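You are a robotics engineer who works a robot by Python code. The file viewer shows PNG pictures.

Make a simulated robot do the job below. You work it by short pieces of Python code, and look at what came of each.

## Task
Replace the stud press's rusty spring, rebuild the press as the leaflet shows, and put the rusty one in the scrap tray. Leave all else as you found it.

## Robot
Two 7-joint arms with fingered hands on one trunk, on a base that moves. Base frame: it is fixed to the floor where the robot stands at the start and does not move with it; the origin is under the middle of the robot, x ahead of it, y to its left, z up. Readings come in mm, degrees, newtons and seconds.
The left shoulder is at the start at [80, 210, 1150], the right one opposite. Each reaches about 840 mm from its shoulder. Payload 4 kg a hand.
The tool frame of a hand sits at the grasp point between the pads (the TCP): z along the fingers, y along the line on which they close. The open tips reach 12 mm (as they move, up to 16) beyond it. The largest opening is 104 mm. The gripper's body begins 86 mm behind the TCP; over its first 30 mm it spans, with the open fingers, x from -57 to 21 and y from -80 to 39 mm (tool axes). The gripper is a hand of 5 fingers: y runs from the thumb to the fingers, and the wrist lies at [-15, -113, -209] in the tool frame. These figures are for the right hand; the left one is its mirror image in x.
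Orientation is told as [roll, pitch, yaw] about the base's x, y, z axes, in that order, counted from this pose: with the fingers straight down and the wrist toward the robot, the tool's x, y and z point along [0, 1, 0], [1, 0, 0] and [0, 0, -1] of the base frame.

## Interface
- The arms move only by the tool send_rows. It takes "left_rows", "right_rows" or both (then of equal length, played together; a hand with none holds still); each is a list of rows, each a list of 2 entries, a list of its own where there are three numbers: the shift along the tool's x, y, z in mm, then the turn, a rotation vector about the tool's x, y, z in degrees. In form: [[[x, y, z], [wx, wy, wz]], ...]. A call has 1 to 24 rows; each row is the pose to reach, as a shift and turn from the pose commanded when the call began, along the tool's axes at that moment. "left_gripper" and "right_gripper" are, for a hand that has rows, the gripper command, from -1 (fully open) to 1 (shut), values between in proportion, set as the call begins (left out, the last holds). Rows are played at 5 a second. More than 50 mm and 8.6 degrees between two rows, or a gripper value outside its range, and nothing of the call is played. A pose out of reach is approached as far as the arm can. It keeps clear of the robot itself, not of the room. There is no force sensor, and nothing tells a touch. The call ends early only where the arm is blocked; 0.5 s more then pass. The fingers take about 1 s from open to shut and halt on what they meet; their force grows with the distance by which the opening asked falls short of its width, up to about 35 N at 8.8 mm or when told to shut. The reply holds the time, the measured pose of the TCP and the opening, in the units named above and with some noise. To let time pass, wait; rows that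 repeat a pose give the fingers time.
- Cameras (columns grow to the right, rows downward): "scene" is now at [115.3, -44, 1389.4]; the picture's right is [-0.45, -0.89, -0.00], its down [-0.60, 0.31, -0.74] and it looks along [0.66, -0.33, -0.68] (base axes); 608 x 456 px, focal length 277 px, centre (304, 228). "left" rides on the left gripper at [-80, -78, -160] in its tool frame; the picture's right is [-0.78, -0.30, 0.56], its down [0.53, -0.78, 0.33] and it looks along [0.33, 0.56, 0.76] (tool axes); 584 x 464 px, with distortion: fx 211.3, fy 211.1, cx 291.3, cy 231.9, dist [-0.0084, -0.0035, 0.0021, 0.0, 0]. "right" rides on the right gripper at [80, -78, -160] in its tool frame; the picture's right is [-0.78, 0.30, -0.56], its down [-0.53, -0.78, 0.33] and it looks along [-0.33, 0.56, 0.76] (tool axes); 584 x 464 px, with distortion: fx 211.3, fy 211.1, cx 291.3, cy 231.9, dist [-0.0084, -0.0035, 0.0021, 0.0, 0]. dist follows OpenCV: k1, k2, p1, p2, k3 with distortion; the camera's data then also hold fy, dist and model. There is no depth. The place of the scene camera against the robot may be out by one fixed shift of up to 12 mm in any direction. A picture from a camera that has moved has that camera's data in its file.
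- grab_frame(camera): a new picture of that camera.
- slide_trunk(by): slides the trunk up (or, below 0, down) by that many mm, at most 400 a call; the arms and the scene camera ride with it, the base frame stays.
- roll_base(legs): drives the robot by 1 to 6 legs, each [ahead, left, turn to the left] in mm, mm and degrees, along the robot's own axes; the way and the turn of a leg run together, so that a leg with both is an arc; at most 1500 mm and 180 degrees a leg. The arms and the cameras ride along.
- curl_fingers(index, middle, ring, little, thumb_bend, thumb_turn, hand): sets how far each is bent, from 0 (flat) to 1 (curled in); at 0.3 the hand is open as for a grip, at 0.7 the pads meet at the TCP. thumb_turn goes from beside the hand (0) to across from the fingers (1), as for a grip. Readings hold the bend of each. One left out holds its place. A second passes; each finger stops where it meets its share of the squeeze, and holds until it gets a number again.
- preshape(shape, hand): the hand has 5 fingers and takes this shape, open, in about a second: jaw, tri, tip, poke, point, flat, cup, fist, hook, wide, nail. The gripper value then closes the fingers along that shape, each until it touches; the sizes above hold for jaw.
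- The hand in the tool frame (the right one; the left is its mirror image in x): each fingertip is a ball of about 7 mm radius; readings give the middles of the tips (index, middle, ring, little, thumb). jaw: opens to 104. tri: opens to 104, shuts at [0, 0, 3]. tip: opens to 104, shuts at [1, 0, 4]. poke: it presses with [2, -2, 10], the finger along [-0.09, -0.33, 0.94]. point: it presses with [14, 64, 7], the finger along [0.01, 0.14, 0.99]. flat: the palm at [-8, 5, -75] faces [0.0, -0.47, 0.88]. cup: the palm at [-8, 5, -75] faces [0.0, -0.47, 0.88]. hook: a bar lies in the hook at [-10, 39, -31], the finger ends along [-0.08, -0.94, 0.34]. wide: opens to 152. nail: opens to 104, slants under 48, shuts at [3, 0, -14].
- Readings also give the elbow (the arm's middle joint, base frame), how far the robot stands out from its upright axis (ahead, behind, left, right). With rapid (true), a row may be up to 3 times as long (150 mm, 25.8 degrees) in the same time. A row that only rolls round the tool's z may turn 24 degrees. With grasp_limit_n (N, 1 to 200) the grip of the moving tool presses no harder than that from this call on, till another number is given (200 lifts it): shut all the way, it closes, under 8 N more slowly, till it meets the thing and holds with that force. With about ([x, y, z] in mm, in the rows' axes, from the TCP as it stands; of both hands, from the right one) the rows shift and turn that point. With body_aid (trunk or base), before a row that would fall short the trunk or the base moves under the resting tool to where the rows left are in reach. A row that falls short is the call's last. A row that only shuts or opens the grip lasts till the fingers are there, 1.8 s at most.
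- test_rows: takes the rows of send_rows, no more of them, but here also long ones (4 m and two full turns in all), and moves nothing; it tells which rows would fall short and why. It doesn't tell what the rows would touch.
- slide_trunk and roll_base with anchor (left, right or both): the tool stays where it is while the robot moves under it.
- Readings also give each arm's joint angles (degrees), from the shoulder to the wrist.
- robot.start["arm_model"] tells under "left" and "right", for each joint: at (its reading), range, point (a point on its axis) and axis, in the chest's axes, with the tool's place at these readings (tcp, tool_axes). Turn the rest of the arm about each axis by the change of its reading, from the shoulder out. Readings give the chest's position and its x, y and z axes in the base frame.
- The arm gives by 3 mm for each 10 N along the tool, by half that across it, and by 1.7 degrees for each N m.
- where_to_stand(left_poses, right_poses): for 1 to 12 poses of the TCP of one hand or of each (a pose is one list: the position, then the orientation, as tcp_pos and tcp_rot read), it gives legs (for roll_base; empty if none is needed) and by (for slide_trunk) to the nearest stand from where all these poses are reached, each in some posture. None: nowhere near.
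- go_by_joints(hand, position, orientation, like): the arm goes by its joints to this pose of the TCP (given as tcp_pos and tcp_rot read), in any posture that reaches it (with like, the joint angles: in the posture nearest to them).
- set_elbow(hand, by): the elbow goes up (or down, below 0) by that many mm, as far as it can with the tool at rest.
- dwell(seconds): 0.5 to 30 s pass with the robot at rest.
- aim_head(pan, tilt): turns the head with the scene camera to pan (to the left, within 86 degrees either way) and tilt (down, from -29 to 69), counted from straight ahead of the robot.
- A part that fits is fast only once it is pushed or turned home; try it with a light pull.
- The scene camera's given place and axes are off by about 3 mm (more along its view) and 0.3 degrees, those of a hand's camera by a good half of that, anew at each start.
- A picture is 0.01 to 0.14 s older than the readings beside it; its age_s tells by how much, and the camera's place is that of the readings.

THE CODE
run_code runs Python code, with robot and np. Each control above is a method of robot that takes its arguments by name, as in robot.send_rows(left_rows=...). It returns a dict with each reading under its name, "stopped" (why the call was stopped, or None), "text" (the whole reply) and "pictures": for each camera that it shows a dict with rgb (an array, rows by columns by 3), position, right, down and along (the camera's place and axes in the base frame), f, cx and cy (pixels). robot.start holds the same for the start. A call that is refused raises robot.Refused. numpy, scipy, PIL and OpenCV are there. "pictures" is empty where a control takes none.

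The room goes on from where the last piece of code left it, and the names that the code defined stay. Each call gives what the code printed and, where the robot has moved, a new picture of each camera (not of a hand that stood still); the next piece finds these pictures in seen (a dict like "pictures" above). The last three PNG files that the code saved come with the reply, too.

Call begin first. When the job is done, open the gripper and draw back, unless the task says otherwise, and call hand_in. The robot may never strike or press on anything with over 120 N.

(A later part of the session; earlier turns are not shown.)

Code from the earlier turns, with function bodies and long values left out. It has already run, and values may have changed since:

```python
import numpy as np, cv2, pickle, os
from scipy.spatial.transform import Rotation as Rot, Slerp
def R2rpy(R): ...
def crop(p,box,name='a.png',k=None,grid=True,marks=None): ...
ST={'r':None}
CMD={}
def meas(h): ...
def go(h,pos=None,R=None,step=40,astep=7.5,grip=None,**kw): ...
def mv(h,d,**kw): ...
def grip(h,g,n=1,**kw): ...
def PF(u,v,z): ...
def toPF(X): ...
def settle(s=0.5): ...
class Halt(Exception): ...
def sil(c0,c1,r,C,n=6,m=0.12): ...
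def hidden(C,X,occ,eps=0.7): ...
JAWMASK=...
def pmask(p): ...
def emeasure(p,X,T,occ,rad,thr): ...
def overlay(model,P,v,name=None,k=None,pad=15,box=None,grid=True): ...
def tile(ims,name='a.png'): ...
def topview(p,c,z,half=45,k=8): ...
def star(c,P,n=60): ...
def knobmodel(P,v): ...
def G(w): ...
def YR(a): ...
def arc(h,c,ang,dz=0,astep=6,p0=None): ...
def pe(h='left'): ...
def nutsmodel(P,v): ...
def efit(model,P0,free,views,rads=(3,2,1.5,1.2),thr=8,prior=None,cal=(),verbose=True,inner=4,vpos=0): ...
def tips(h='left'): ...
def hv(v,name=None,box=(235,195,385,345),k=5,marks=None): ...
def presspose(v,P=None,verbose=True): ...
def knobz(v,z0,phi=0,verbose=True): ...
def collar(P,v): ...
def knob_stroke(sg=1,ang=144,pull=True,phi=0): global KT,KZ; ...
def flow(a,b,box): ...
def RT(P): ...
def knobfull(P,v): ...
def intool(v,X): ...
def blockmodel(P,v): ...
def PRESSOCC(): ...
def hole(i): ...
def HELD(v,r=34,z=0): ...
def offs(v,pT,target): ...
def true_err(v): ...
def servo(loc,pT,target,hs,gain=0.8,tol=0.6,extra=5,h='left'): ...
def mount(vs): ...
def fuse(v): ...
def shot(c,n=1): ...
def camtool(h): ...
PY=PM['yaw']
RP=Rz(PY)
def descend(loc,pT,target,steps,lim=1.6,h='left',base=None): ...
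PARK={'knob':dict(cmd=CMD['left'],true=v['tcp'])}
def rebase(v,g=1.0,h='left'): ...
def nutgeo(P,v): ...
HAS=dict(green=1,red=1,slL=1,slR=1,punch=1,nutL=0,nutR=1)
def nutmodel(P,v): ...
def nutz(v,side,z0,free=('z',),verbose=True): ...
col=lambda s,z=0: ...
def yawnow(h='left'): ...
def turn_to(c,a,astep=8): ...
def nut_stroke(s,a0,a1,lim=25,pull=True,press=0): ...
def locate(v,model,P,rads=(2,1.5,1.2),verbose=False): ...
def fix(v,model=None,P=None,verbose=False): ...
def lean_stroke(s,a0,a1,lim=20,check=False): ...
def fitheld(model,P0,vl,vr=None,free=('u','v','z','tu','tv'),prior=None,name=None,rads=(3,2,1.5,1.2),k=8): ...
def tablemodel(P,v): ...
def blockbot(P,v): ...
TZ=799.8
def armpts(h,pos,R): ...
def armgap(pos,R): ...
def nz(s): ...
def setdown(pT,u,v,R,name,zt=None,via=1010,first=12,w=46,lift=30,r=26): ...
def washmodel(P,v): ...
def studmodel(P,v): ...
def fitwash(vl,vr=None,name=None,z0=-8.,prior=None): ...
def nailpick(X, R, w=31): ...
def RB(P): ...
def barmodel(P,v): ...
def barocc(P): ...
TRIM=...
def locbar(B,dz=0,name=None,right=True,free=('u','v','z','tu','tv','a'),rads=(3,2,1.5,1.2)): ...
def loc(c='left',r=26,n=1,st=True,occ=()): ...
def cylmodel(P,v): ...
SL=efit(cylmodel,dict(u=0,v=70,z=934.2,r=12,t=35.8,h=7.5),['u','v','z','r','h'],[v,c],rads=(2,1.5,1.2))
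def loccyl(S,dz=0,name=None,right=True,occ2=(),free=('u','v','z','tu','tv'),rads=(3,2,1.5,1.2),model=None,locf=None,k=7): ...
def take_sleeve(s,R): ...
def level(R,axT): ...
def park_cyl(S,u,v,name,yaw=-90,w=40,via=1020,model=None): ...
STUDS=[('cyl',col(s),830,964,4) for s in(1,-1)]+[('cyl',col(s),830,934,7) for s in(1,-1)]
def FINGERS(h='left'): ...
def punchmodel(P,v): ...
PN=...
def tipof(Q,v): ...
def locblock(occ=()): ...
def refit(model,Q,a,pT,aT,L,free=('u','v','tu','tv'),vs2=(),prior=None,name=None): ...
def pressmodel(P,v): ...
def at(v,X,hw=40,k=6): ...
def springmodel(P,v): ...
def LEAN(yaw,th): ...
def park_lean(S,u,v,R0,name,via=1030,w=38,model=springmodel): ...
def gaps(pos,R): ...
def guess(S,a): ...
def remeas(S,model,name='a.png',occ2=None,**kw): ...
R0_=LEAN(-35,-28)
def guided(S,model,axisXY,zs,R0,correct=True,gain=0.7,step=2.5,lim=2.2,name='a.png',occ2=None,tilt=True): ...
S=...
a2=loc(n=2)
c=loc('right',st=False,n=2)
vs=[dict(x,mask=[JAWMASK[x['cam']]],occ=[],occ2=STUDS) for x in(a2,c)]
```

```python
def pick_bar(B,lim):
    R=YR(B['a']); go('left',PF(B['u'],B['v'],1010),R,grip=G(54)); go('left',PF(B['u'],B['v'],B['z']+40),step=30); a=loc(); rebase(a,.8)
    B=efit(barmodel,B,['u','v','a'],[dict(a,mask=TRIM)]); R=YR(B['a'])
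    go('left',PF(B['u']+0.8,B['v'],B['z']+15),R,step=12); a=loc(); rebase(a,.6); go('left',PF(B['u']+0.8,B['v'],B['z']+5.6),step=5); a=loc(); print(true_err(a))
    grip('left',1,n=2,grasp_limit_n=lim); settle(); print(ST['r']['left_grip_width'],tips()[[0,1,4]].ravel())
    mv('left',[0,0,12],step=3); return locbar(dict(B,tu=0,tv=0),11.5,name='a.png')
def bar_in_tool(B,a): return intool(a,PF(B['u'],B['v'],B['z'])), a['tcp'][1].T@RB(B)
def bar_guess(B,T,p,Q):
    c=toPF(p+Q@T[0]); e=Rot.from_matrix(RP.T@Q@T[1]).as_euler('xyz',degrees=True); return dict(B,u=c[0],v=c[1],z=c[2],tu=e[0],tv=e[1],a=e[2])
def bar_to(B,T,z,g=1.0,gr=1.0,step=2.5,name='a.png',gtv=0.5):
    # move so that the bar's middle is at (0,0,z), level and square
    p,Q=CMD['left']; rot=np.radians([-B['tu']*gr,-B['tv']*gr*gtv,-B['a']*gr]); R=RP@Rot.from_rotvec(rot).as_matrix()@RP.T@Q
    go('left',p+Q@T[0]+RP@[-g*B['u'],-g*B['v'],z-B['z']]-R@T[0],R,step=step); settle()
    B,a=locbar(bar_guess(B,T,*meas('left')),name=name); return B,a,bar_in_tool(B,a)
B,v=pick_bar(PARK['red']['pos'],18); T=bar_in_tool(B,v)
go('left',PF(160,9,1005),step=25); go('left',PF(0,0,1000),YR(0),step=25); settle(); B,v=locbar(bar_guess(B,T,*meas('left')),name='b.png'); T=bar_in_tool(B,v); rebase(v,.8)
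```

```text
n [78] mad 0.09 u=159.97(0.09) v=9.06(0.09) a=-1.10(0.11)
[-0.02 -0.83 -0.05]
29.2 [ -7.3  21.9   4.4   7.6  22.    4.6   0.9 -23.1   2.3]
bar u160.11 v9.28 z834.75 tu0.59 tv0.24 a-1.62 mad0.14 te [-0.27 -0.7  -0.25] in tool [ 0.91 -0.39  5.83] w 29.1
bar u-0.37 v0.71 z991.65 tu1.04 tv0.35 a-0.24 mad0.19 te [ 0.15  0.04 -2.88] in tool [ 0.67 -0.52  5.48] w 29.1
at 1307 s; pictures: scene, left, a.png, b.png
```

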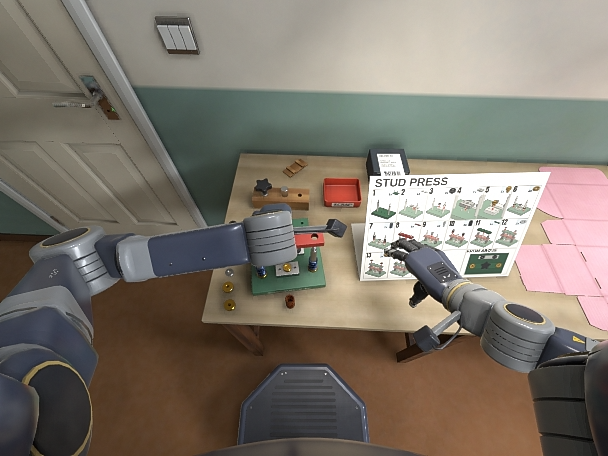

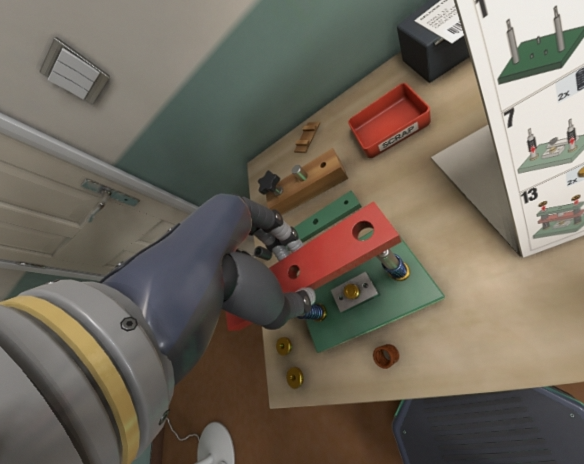

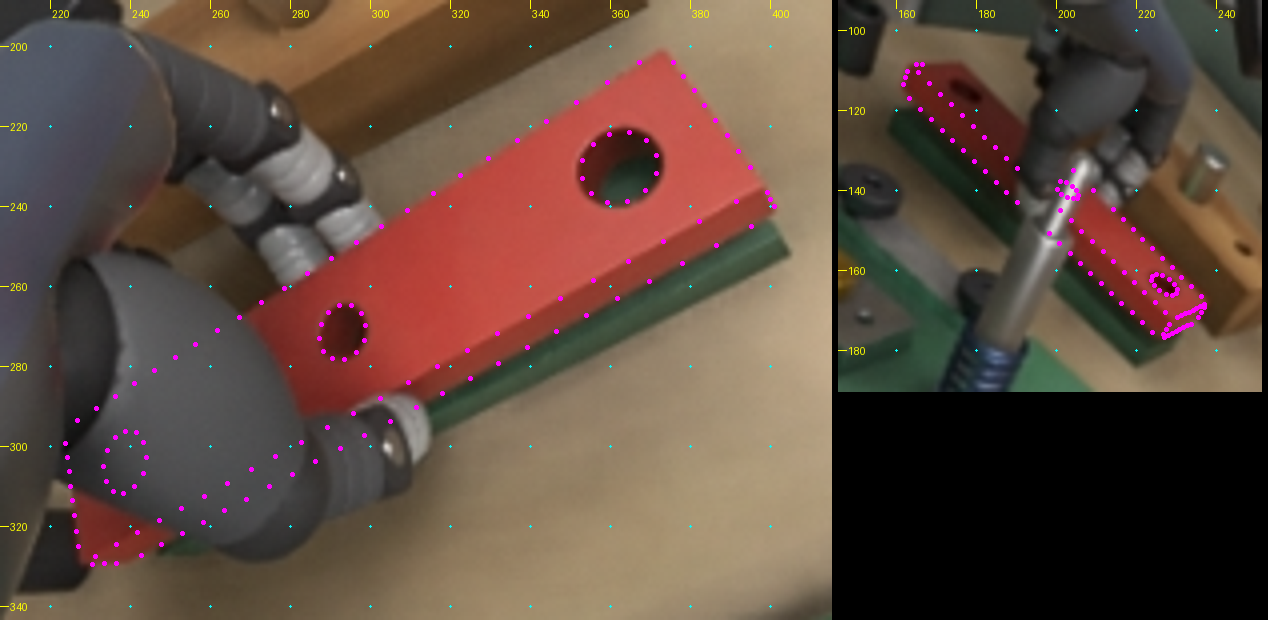

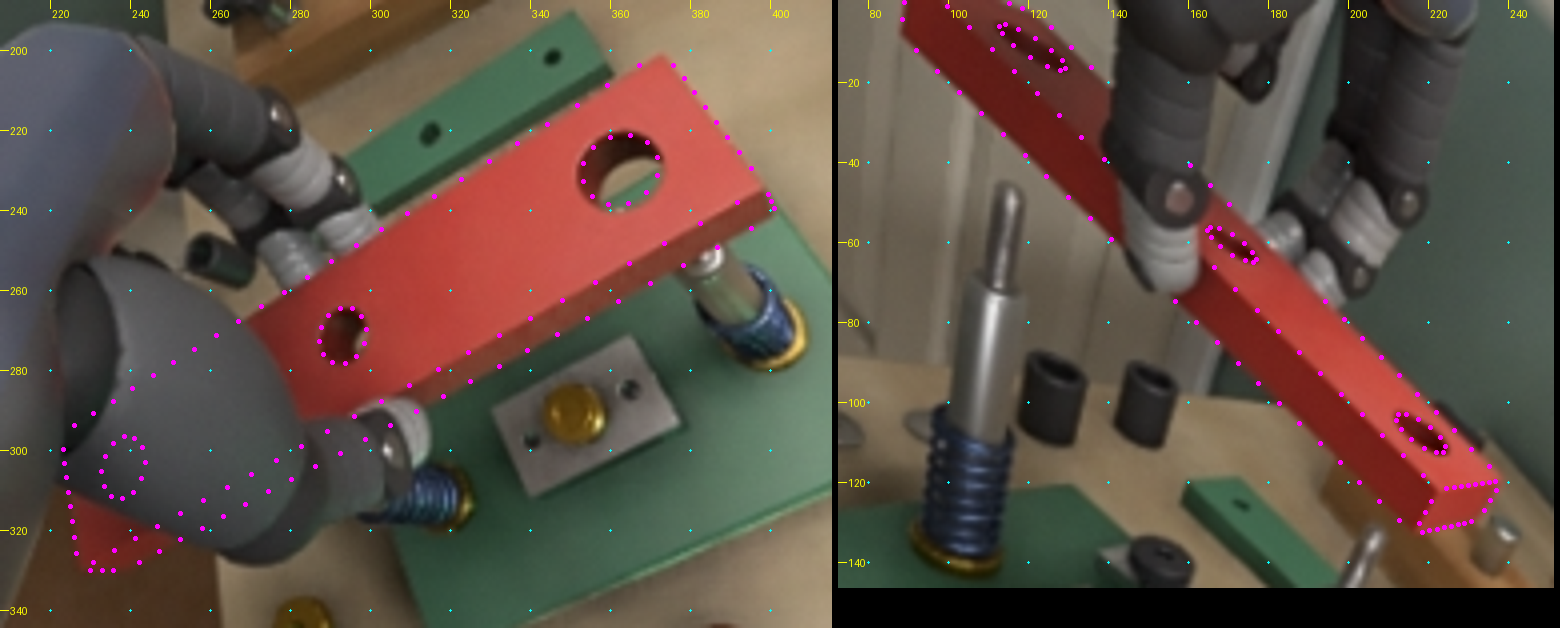

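```python
for z in(977,968,956,946,943.5,939,933):
    B,v,T=bar_to(B,T,z,g=.7 if z>940 else .3,gr=.7 if z>940 else .3)
    if B['z']-z>2 or abs(B['tu'])>2: print('STALL'); break
```

```text
bar u-0.21 v0.40 z978.73 tu-0.38 tv-0.76 a-0.67 mad0.17 te [0.37 0.45 1.37] in tool [ 0.4  -0.98  5.69] w 29.1
bar u-0.90 v-0.29 z967.84 tu0.05 tv-0.43 a0.67 mad0.19 te [-0.24  0.3   0.95] in tool [ 0.16 -1.19  5.42] w 29.0
bar u-0.05 v-0.26 z956.28 tu0.19 tv-0.61 a0.20 mad0.19 te [-0.34  0.47  1.75] in tool [-0.19 -0.9   5.94] w 29.0
bar u0.05 v0.90 z946.03 tu-0.71 tv-0.40 a-1.34 mad0.18 te [-0.38  0.58  1.8 ] in tool [ 0.66 -0.81  5.96] w 29.0
bar u-0.27 v-1.87 z943.68 tu-0.67 tv-0.08 a1.58 mad0.20 te [ 0.08 -0.42  1.1 ] in tool [-0.43 -1.54  5.1 ] w 29.4
bar u0.44 v-0.57 z938.44 tu-0.01 tv-0.17 a0.26 mad0.15 te [ 0.2  -0.4   1.85] in tool [ 0.23 -1.02  6.41] w 28.9
bar u-0.27 v-0.16 z932.31 tu0.11 tv-0.10 a-0.03 mad0.14 te [-0.46 -0.16  1.1 ] in tool [ 0.25 -0.95  6.34] w 28.8
at 1323 s; pictures: scene, left, a.png
```

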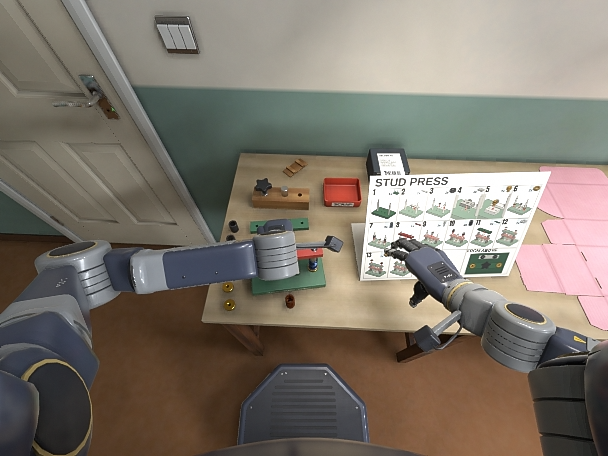

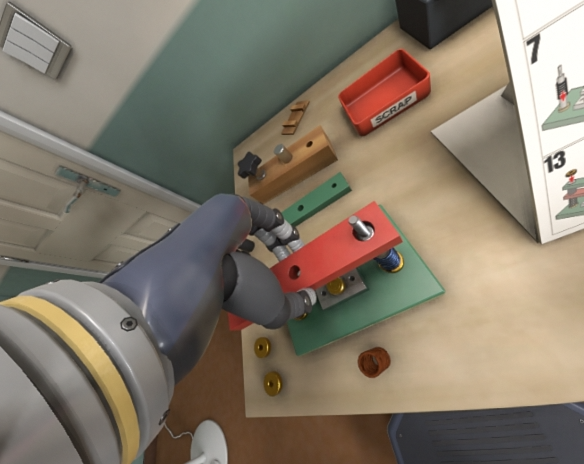

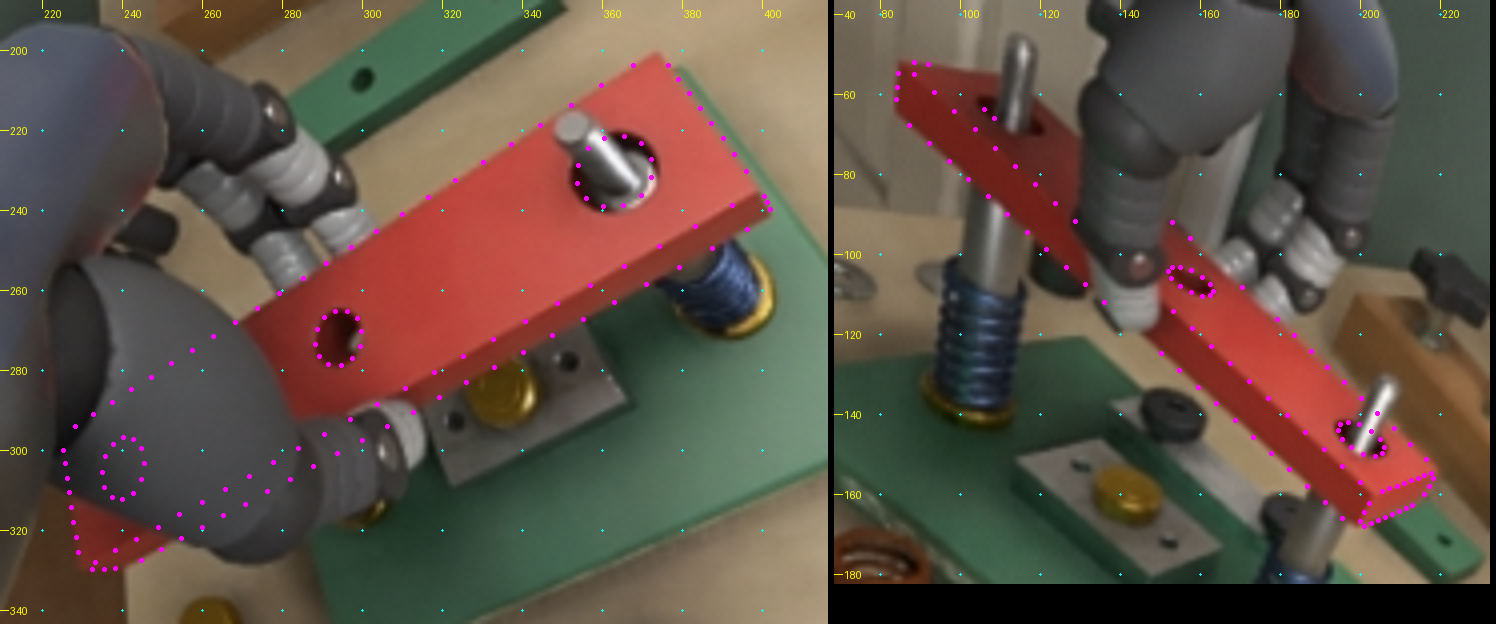

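```python
for z in(920,905,895,891.5,889.8):
    B,v,T=bar_to(B,T,z,g=.2,gr=.2)
    if B['z']-z>2 or abs(B['tu'])>2: print('STALL'); break
mv('left',[0,0,-1.2]); B,v=locbar(B)
if B['z']<891.3:
    mv('left',[0,0,1]); grip('left',G(54),n=2); mv('left',[0,0,45],step=12); go('left',PF(0,0,1005),step=25)
    B,v=locbar(dict(B,z=890.3),name='a.png'); HAS['red']=1
```

```text
bar u-0.51 v0.06 z920.95 tu0.26 tv0.05 a-0.13 mad0.16 te [-0.84  0.02  1.54] in tool [ 0.24 -0.87  5.83] w 28.8
bar u-0.05 v0.36 z904.98 tu-1.55 tv-0.02 a-0.15 mad0.18 te [-0.49  0.42  2.17] in tool [ 0.15 -0.85  6.48] w 28.8
bar u-0.16 v0.50 z895.13 tu-0.62 tv0.05 a-0.09 mad0.17 te [-0.61  0.55  2.34] in tool [ 0.27 -0.84  6.52] w 28.8
bar u0.08 v0.57 z890.91 tu-0.64 tv0.05 a-0.08 mad0.14 te [-0.4   0.74  1.82] in tool [ 0.27 -0.85  6.59] w 28.8
bar u0.15 v0.20 z889.73 tu-0.00 tv-0.04 a-0.04 mad0.17 te [-0.4   0.3   1.92] in tool [ 0.46 -0.76  6.76] w 28.8
bar u0.25 v0.30 z889.58 tu0.08 tv-0.19 a0.02 mad0.15 te [-0.32  0.43  2.86] in tool [ 0.44 -0.75  6.65] w 28.9
bar u-0.19 v0.49 z889.41 tu-0.03 tv-0.03 a0.09 mad0.15 te [-0.61  0.79  2.64] in tool [ -1.76   1.49 118.21] w 55.4
at 1339 s; pictures: scene, left, a.png
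```

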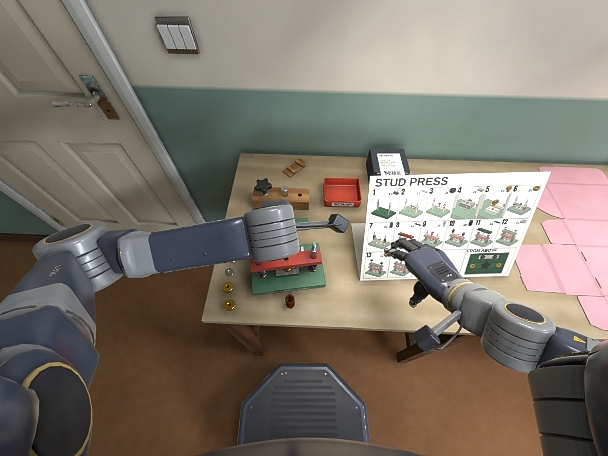

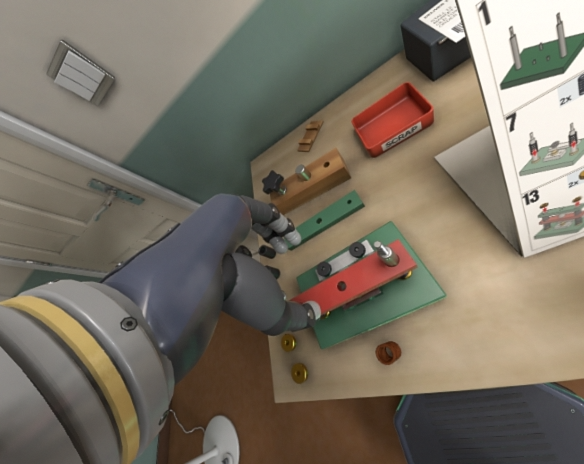

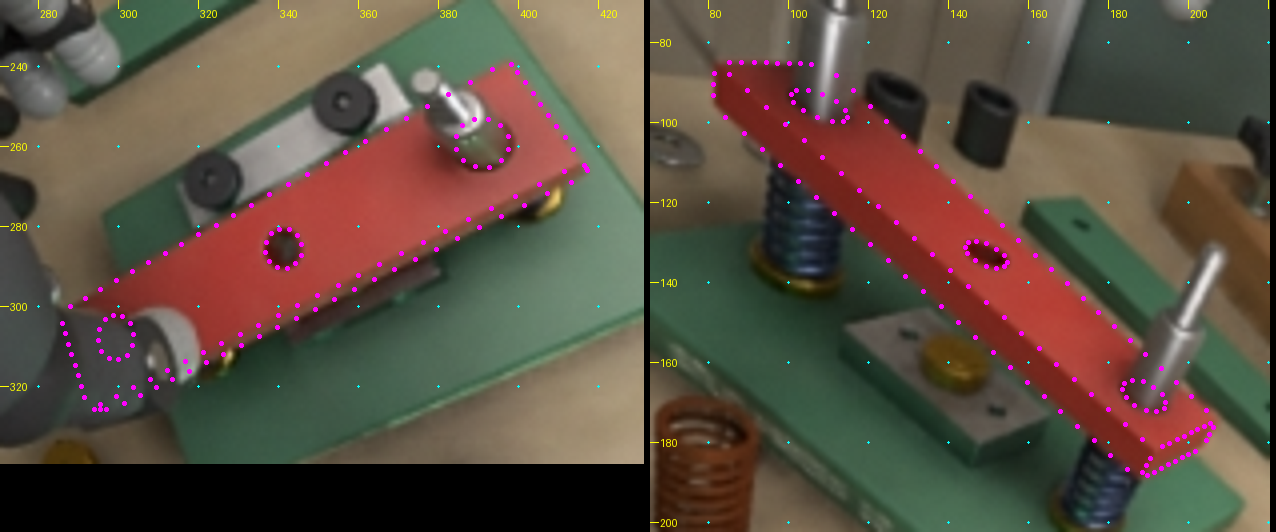

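```python
R=YR(-30); top=hole(2)+[0,0,29.4]
go('left',hole(2)*[1,1,0]+[0,0,1005],R,grip=G(38),step=30); go('left',top+[0,0,25],step=25); a=locblock(); rebase(a,.8); u0=toPF(top)
Q=efit(cylmodel,dict(PN,u=u0[0],v=u0[1],z=u0[2],tu=0,tv=0),['u','v'],[dict(a,mask=TRIM)])
p=PF(Q['u'],Q['v'],u0[2]-7)-R@[0,-1.2,0]
go('left',p+[0,0,8],step=10); a=locblock(); rebase(a,.6); go('left',p,step=4); a=locblock(); print(true_err(a))
grip('left',1,n=2,grasp_limit_n=9); settle(); print(ST['r']['left_grip_width'],tips()[[0,1,4]].ravel())
pT=intool(a,PF(Q['u'],Q['v'],u0[2]-PN['L'])); aT=np.array([0,0,-1.])
for dz in(6,15,20):
    mv('left',[0,0,dz],step=2.5); a=locblock(); print(true_err(a))
    if true_err(a)[2]<-2.8: raise Halt('stuck')
Q,pT,aT=refit(punchmodel,PN,a,pT,aT,PN['L'],name='b.png'); print(pT,aT*57.3)
go('left',CMD['left'][0]*[1,1,0]+[0,0,1045],step=25); R=level(YR(-50),aT); go('left',PF(0,0,990)-R@pT,R,step=30); go('left',PF(0,0,912)-R@pT,R,step=15)
def locpunch(pT,aT,name='a.png'):
    a=loc(); c=loc('right',st=False); Q,pT,aT=refit(punchmodel,PN,a,pT,aT,PN['L'],free=('u','v','z','tu','tv'),vs2=[c],name=name)
    tip=toPF(a['tcp'][0]+a['tcp'][1]@pT); print('  tip',tip,'pT',pT,'te',true_err(a),'w',ST['r']['left_grip_width']); return Q,pT,aT,tip,a
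Q,pT,aT,tip,a=locpunch(pT,aT); rebase(a,.8)
```

```text
n [44] mad 0.09 u=253.10(0.11) v=-16.45(0.11)
[ 0.17 -0.24  0.92]
15.9 [ -7.5  13.2   4.2   9.4  13.9   3.8   0.2 -17.1   3.2]
[ 0.84 -0.09  0.77]
[-0.28  0.03  0.59]
[-0.07 -0.32  1.91]
n [59] mad 0.15 u=253.09(0.12) v=-17.37(0.10) tu=0.03(0.26) tv=0.35(0.52)
[-0.78 -1.17 55.72] [  0.28   0.3  -57.3 ]
n [62, 76] mad 0.17 u=-0.05(0.16) v=1.43(0.08) z=973.80(0.14) tu=-0.28(0.19) tv=-0.61(0.27)
  tip [  0.61   1.13 911.99] pT [-0.8  -0.62 56.29] te [0.32 1.58 0.55] w 15.0
at 1361 s; pictures: scene, left, b.png, a.png
```

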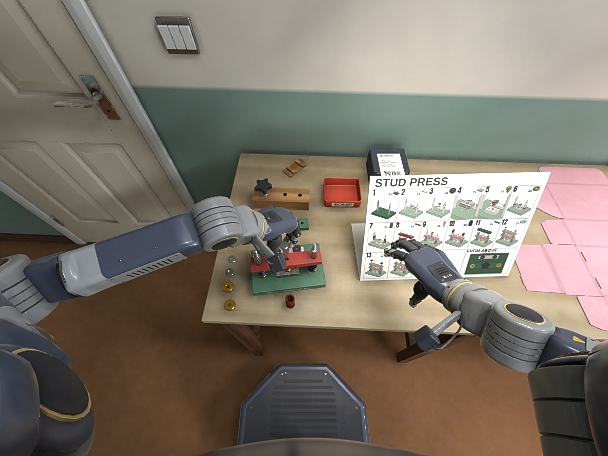

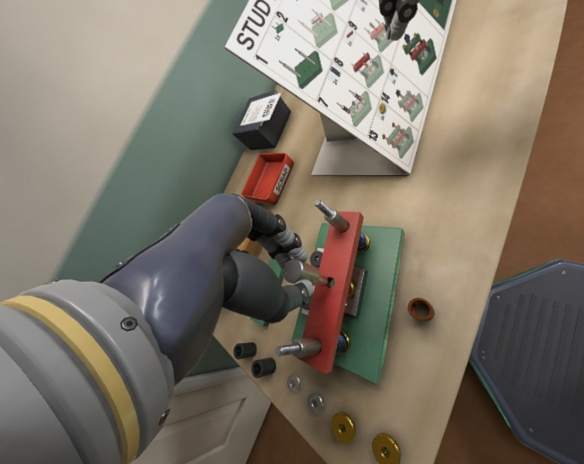

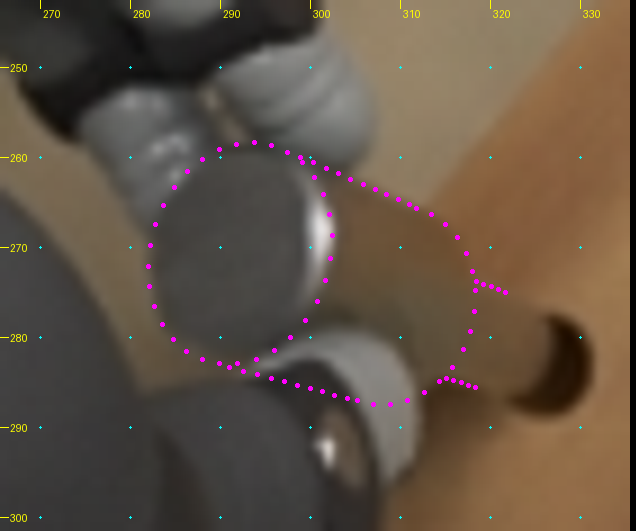

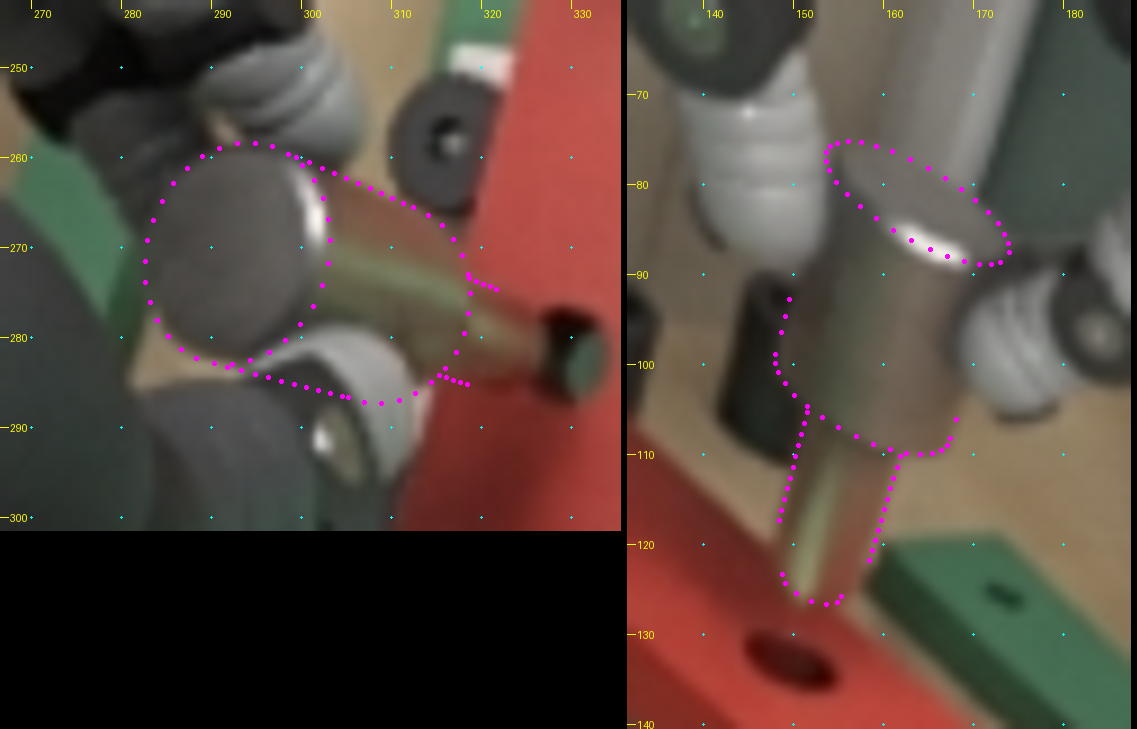

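```python
for z in(903,899.5,895,890,880,871,867,865.3):
    g=.8 if z>898 else .25
    mv('left',RP@[-g*tip[0],-g*(tip[1]-0.1),z-tip[2]],step=2); Q,pT,aT,tip,a=locpunch(pT,aT)
    if tip[2]-z>2: print('STALL'); break
mv('left',[0,0,-1.2]); Q,pT,aT,tip,a=locpunch(pT,aT)
if Q['z']<928.6:
    mv('left',[0,0,1]); grip('left',G(40),n=2); mv('left',[0,0,40],step=12); go('left',PF(0,0,1010),step=25); a=loc(n=2); rebase(a); c=loc('right',st=False,n=2)
    vs=[dict(a,mask=TRIM,occ2=STUDS),dict(c,occ2=STUDS)]
    Q=efit(cylmodel,dict(u=0,v=0,z=927.5,r=10.75,t=29.4),['u','v','z'],vs); tile([overlay(cylmodel,Q,x,k=8) for x in vs]); HAS['punch']=1
```

```text
n [60, 70] mad 0.18 u=-0.06(0.16) v=-0.41(0.08) z=965.37(0.15) tu=-0.55(0.18) tv=-0.30(0.29)
  tip [  0.27  -1.   903.56] pT [-0.67 -0.25 57.05] te [-0.12 -0.79  1.44] w 14.6
n [63, 73] mad 0.15 u=-0.36(0.16) v=0.59(0.08) z=960.97(0.16) tu=-0.47(0.17) tv=-0.50(0.26)
  tip [  0.17   0.08 899.17] pT [-0.42 -0.1  57.13] te [-0.31 -0.66  1.19] w 14.6
n [63, 65] mad 0.13 u=-0.38(0.17) v=1.27(0.08) z=956.51(0.18) tu=-0.51(0.19) tv=-0.07(0.31)
  tip [ -0.3    0.72 894.7 ] pT [-0.77 -0.25 57.05] te [-0.32  0.08  0.8 ] w 14.6
n [63, 61] mad 0.16 u=0.12(0.16) v=0.69(0.08) z=952.06(0.17) tu=-0.46(0.20) tv=-0.06(0.35)
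  tip [  0.19   0.19 890.26] pT [-0.49 -0.38 57.12] te [-0.05 -0.54  1.13] w 14.8
n [55, 65] mad 0.17 u=0.16(0.16) v=1.11(0.08) z=942.22(0.16) tu=-0.64(0.21) tv=-0.64(0.34)
  tip [  0.84   0.42 880.42] pT [-0.24  0.01 57.08] te [ 0.17 -0.17  1.5 ] w 14.8
n [52, 50] mad 0.16 u=0.02(0.18) v=0.91(0.09) z=932.65(0.18) tu=-0.73(0.43) tv=-0.93(0.46)
  tip [  1.03   0.12 870.85] pT [ 0.03  0.36 57.2 ] te [ 0.15 -0.26  1.47] w 14.8
n [54, 52] mad 0.14 u=0.04(0.16) v=0.96(0.08) z=928.22(0.17) tu=-1.16(0.31) tv=-0.25(0.30)
  tip [  0.3   -0.29 866.42] pT [-0.73  0.39 57.5 ] te [ 0.26 -0.17  1.19] w 14.8
n [54, 53] mad 0.13 u=-0.19(0.16) v=0.43(0.08) z=927.69(0.16) tu=-0.47(0.30) tv=-0.87(0.28)
  tip [  0.75  -0.07 865.89] pT [ 0.12  0.3  57.29] te [ 0.21 -0.69  1.57] w 14.8
n [57, 51] mad 0.13 u=-0.14(0.16) v=-0.22(0.09) z=927.65(0.16) tu=0.10(0.33) tv=-1.20(0.31)
  tip [  1.15  -0.12 865.85] pT [ 0.85  0.33 57.09] te [-0.01 -1.13  2.52] w 15.4
n [65, 69] mad 0.23 u=0.01(0.13) v=0.37(0.09) z=927.86(0.16)
at 1378 s; pictures: scene, left, a.png
```

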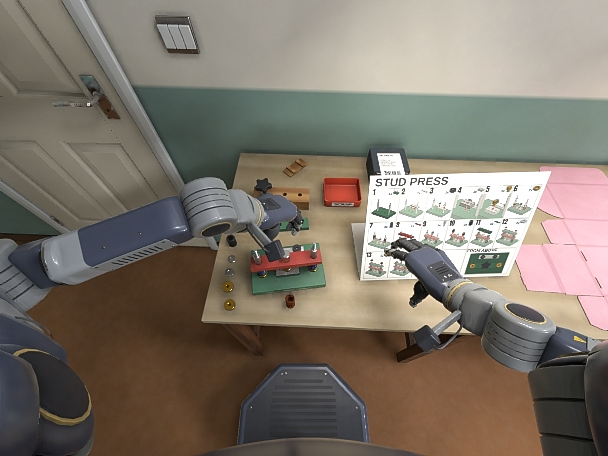

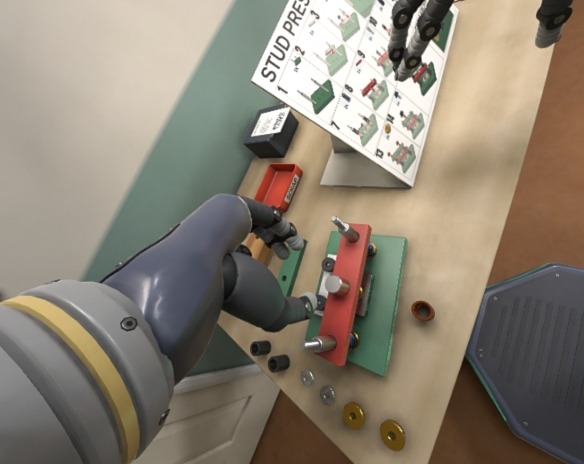

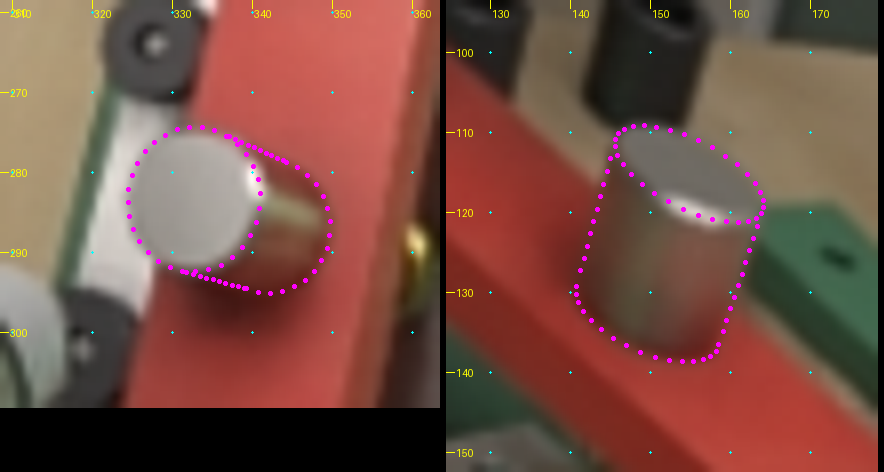

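```python
def pick_cyl(S,yaw,below,w=40,lim=9,model=None,R=None,gT=np.array([0,-0.8,3.5])):
    model=model or cylmodel; R=YR(yaw) if R is None else R; S=dict(S,tu=0,tv=0); P=lambda dz:PF(S['u'],S['v'],S['z']-below+dz)-R@gT
    go('left',P(0)*[1,1,0]+[0,0,1020],R,grip=G(w),step=35); go('left',P(45),step=30); a=loc(); rebase(a,.8)
    S=efit(model,S,['u','v'],[dict(a,mask=TRIM)],rads=(3,2,1.5,1.2))
    if S['mad']>0.35: raise Halt('poor fit')
    go('left',P(12),step=12); a=loc(); rebase(a,.6); go('left',P(0),step=5); a=loc(); print(true_err(a))
    grip('left',1,n=2,grasp_limit_n=lim); settle(); print(ST['r']['left_grip_width'],tips()[[0,1,4]].ravel())
    mv('left',[0,0,10],step=3); return loccyl(S,10,right=False,free=('u','v','tu','tv'),model=model,name='b.png')
def put_sleeve(s,key,yaw):
    S,v=pick_cyl(PARK[key]['pos'],yaw,14); go('left',CMD['left'][0]*[1,1,0]+[0,0,1020],step=25)
    R0=YR(-60); R=level(R0,S['axT']); go('left',col(s,990)-R@S['botT'],R,step=30); go('left',col(s,974)-R@S['botT'],R,step=8)
    S,v=remeas(S,cylmodel); rebase(v,.8)
    S,v=guided(S,cylmodel,(0,70*s),[967,955,941,936.5],R0)
    if toPF(S['bot'])[2]>938.5: raise Halt('stall')
    S,v=guided(S,cylmodel,(0,70*s),[931,926],R0,gain=.3,tilt=False)
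    if toPF(S['bot'])[2]>928: raise Halt('stall')
    S,v=guided(S,cylmodel,(0,70*s),[912,901,898],R0,correct=False)
    mv('left',[0,0,-1.2]); S,v=remeas(S,cylmodel)
    if S['z']>935.2: raise Halt('not home')
    mv('left',[0,0,1]); grip('left',G(42),n=2); mv('left',[0,0,50],step=12); go('left',col(s,1010),YR(-60),step=25); a=loc(n=2); rebase(a,.8); c=loc('right',st=False,n=2)
    vs=[dict(a,mask=TRIM,occ2=STUDS),dict(c,occ2=STUDS)]
    Q=efit(cylmodel,dict(SL,u=0,v=70*s,z=934),['u','v','z'],vs); tile([overlay(cylmodel,Q,x,k=8) for x in vs]); HAS[key]=1
put_sleeve(-1,'slR',-75)
```

```text
n [70] mad 0.24 u=167.67(0.10) v=149.71(0.09)
[ 1.05 -0.08  0.4 ]
16.8 [ -8.5  15.8   4.3   8.4  13.5   4.1  -1.2 -17.9   3.1]
cyl top 166.81 148.54 845.50 tu-1.22 tv-2.63 mad0.10 bottom [168.45 147.78 809.85] botT [-0.2  -1.16 25.32] te [ 0.99 -2.17  0.17] w 16.4
cyl top 1.06 -71.99 1008.30 tu0.74 tv2.10 mad0.32 bottom [ -0.25 -71.52 972.63] botT [ 0.17 -0.86 26.99] te [-0.82 -1.4   0.34] w 16.1
cyl top 0.21 -70.13 1004.80 tu-1.37 tv-1.07 mad0.23 bottom [  0.88 -70.98 969.12] botT [-0.39 -0.95 25.09] te [ 1.34 -0.58  0.27] w 16.1
cyl top -0.74 -69.84 991.38 tu-0.44 tv-0.33 mad0.19 bottom [ -0.53 -70.12 955.68] botT [-0.54 -1.23 25.06] te [ 0.81 -0.55  0.91] w 16.1
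cyl top -1.39 -69.52 976.13 tu-0.82 tv-0.88 mad0.26 bottom [ -0.84 -70.03 940.44] botT [-0.47 -0.83 25.14] te [-0.13 -0.41  0.43] w 16.3
cyl top 0.56 -69.73 971.62 tu-0.34 tv0.79 mad0.22 bottom [  0.07 -69.94 935.92] botT [-0.05 -1.09 25.47] te [ 0.03 -0.57  0.19] w 16.3
cyl top 0.13 -70.11 967.21 tu-0.65 tv0.38 mad0.19 bottom [ -0.11 -70.51 931.51] botT [-0.1  -0.98 25.41] te [-0.15 -0.99  0.64] w 16.3
cyl top 2.89 -69.98 958.66 tu0.30 tv3.32 mad0.18 bottom [  0.82 -69.79 923.02] botT [-0.11 -1.04 27.17] te [ 0.86 -0.55 -0.58] w 16.3
cyl top 1.21 -70.24 948.86 tu0.91 tv1.15 mad0.17 bottom [  0.49 -69.67 913.18] botT [ 0.52 -0.96 27.41] te [-0.06 -0.63  0.85] w 16.3
cyl top 0.36 -69.79 935.75 tu-0.17 tv-1.67 mad0.26 bottom [  1.4  -69.89 900.07] botT [ 0.73 -0.51 27.26] te [ 0.44 -0.59 -0.22] w 15.3
cyl top 0.82 -69.77 933.83 tu-0.94 tv-1.52 mad0.24 bottom [  1.77 -70.35 898.15] botT [ 0.95  0.11 27.92] te [ 0.35 -0.62  0.61] w 16.4
cyl top 0.06 -69.77 934.26 tu-0.22 tv-0.70 mad0.29 bottom [  0.5  -69.91 898.56] botT [ 0.05 -0.63 25.62] te [ 0.16 -0.35 -0.12] w 16.3
n [64, 70] mad 0.16 u=0.94(0.13) v=-70.00(0.06) z=933.05(0.20)
at 1421 s; pictures: scene, left, b.png, a.png
```

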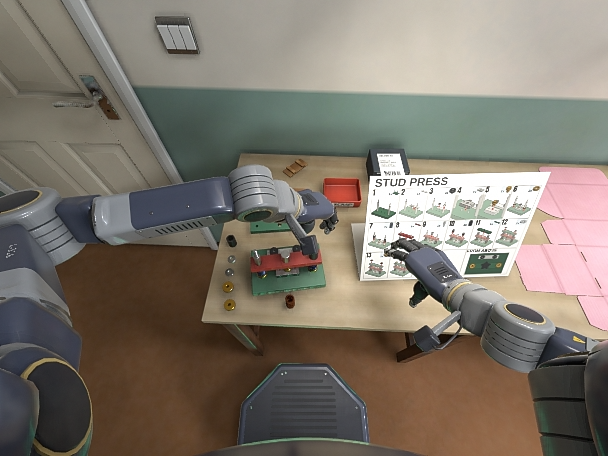

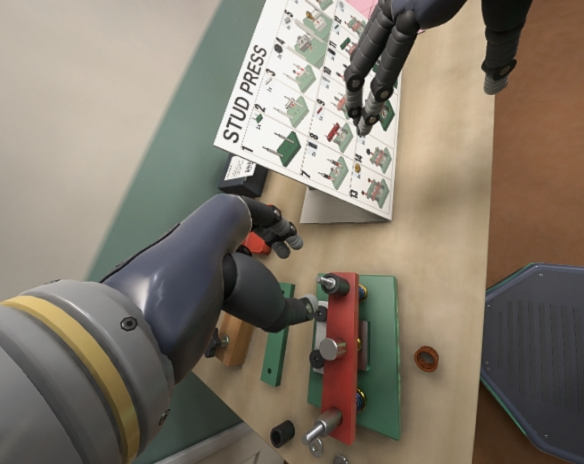

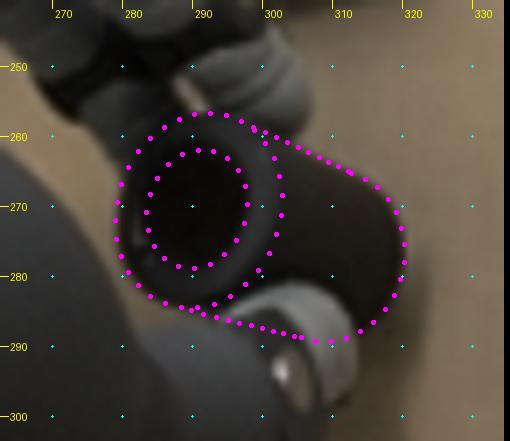

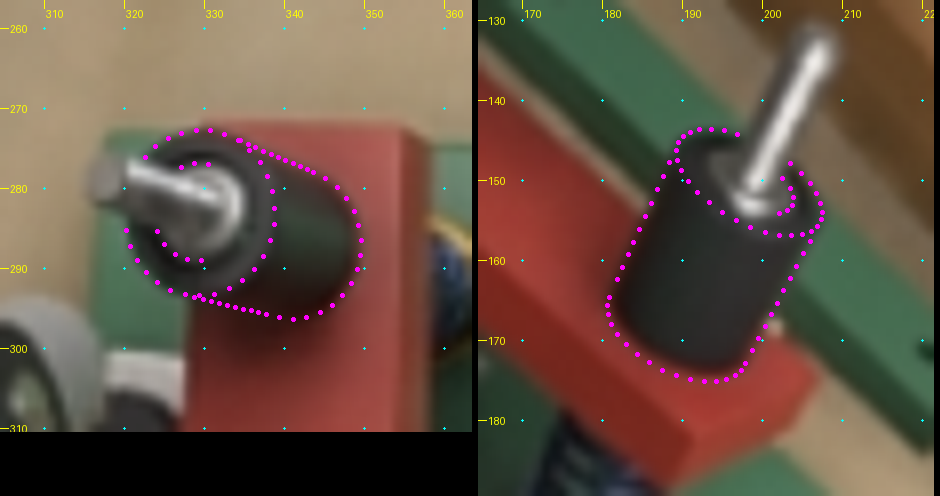

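```python
put_sleeve(1,'slL',-85)
```

```text
n [72] mad 0.21 u=118.44(0.10) v=155.73(0.10)
[ 0.78 -0.45  0.96]
15.2 [ -8.7  14.8   3.8   8.6  14.    3.5   0.5 -18.4   4.4]
cyl top 117.48 154.92 845.50 tu0.09 tv-1.88 mad0.20 bottom [118.66 154.97 809.82] botT [-0.1  -0.19 26.32] te [ 0.26 -0.13  1.14] w 15.7
cyl top -2.86 69.83 1011.29 tu-1.38 tv-1.82 mad0.22 bottom [ -1.73  68.97 975.62] botT [-0.65 -0.71 24.71] te [-1.19 -1.11 -0.01] w 15.4
cyl top -0.12 69.86 1002.78 tu-0.39 tv-0.77 mad0.21 bottom [  0.36  69.62 967.08] botT [-0.69 -0.93 24.36] te [ 0.86 -0.5  -0.28] w 15.4
cyl top 0.40 71.51 990.82 tu0.01 tv-0.23 mad0.29 bottom [  0.54  71.52 955.12] botT [-0.59 -0.96 24.64] te [1.27 0.96 0.12] w 15.4
cyl top 0.52 69.78 975.82 tu1.84 tv0.45 mad0.27 bottom [  0.24  70.93 940.14] botT [ 0.08 -1.64 25.94] te [1.11 0.51 0.58] w 14.6
cyl top -0.96 70.05 974.00 tu0.31 tv-0.24 mad0.30 bottom [ -0.81  70.24 938.3 ] botT [-0.8  -1.76 23.86] te [1.   0.71 0.25] w 14.6
cyl top -0.98 69.60 966.60 tu-0.43 tv-0.87 mad0.24 bottom [ -0.44  69.33 930.9 ] botT [-0.34 -1.23 24.63] te [0.5  0.13 0.95] w 14.6
cyl top -0.60 69.72 960.41 tu-1.41 tv-1.36 mad0.28 bottom [  0.25  68.84 924.73] botT [ 0.15 -0.68 26.04] te [ 0.45 -0.3   1.11] w 14.6
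cyl top -0.41 70.33 946.87 tu-0.77 tv-0.04 mad0.27 bottom [ -0.39  69.85 911.17] botT [-0.42 -1.5  26.4 ] te [0.71 0.3  0.62] w 14.6
cyl top -0.39 70.30 936.53 tu-1.52 tv-0.63 mad0.28 bottom [ -0.    69.35 900.85] botT [-0.39 -1.13 25.93] te [ 0.87  0.09 -0.01] w 14.5
cyl top -0.26 69.89 934.54 tu-1.01 tv0.03 mad0.35 bottom [ -0.28  69.26 898.84] botT [-0.89 -1.06 25.09] te [ 0.95  0.29 -0.02] w 15.1
cyl top -0.38 69.82 934.63 tu-0.84 tv0.35 mad0.28 bottom [ -0.6   69.3  898.94] botT [-1.02 -1.16 24.74] te [0.77 0.29 0.91] w 15.2
n [76, 76] mad 0.17 u=-0.60(0.08) v=69.48(0.07) z=934.77(0.13)
at 1462 s; pictures: scene, left, b.png, a.png
```

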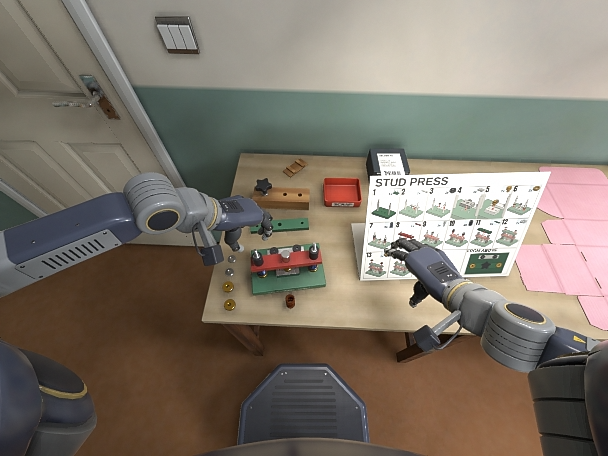

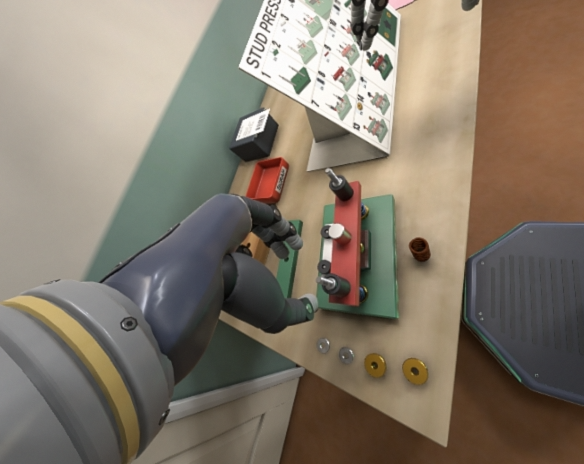

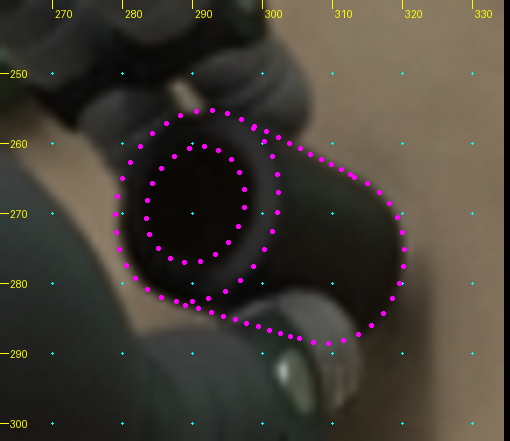

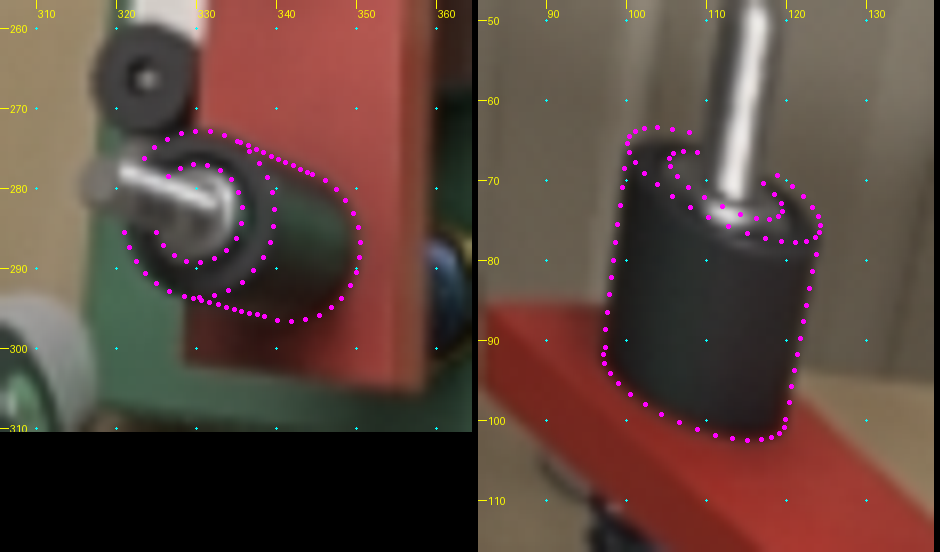

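```python
B=dict(PARK['green']['pos'],z=TZ+7.9)
B,v=pick_bar(B,18); T=bar_in_tool(B,v)
go('left',PF(160,10,1005),step=25); go('left',PF(0,0,995),YR(0),step=25); settle(); B,v=locbar(bar_guess(B,T,*meas('left')),name='b.png'); T=bar_in_tool(B,v); rebase(v,.8)
def ends(B): return toPF(PF(B['u'],B['v'],B['z'])+np.array([[0,70,-7.9],[0,-70,-7.9]])@RB(B).T)
def tinfo(T): return np.degrees(Rot.from_matrix(T[1]@Rot.from_euler('z',0).as_matrix()@np.array([[0,1,0],[1,0,0],[0,0,-1.]])).as_rotvec())
print(ends(B),tinfo(T))
for z in(980,977,976):
    B,v,T=bar_to(B,T,z,g=.6,gr=.6); print('   ends',ends(B).ravel(),'in-hand rot',tinfo(T),'hand',R2rpy(v['tcp'][1])-[0,0,PY],'cmd',R2rpy(CMD['left'][1])-[0,0,PY])
```

```text
n [79] mad 0.11 u=160.11(0.09) v=10.32(0.08) a=-2.66(0.09)
[ 0.03 -0.01 -0.05]
31.9 [ -8.7  22.6   3.1   8.9  21.7   4.1  -0.1 -22.8   2.3]
bar u160.77 v10.41 z819.04 tu-0.81 tv-0.36 a-2.70 mad0.13 te [0.48 0.23 0.32] in tool [-0.15 -0.6   6.59] w 30.9
bar u-1.36 v-0.21 z987.13 tu1.35 tv0.12 a2.00 mad0.16 te [-0.69  0.36 -0.94] in tool [-0.57 -0.7   6.92] w 29.5
[[ -3.82  69.91 980.88]
 [  1.05 -69.96 977.58]] [ 0.33  1.41 -2.17]
bar u-0.63 v0.96 z980.74 tu0.45 tv0.28 a-1.33 mad0.11 te [-0.19  0.36  1.29] in tool [ 0.16 -0.71  7.65] w 28.9
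   ends [  0.96  71.   973.4   -2.3  -68.96 972.29] in-hand rot [ 0.25  1.07 -0.27] hand [-0.62  0.03 -1.6 ] cmd [-0.81 -0.04 -1.2 ]
bar u-0.26 v0.90 z977.49 tu0.03 tv0.13 a-0.42 mad0.13 te [-0.28  0.93  1.69] in tool [ 0.14 -0.65  7.56] w 28.9
   ends [  0.24  70.91 969.63  -0.79 -69.09 969.55] in-hand rot [ 0.31  1.1  -0.11] hand [-1.07 -0.19 -0.53] cmd [-1.08 -0.13 -0.4 ]
bar u-0.42 v-0.48 z974.54 tu-0.04 tv0.05 a0.46 mad0.14 te [-0.38  0.48 -0.02] in tool [-0.27 -0.85  7.31] w 29.0
   ends [ -0.99  69.51 966.59   0.14 -70.49 966.7 ] in-hand rot [ 0.21  1.02 -1.03] hand [-1.06 -0.17 -0.57] cmd [-1.1  -0.17 -0.15]
at 1483 s; pictures: scene, left, b.png, a.png
```

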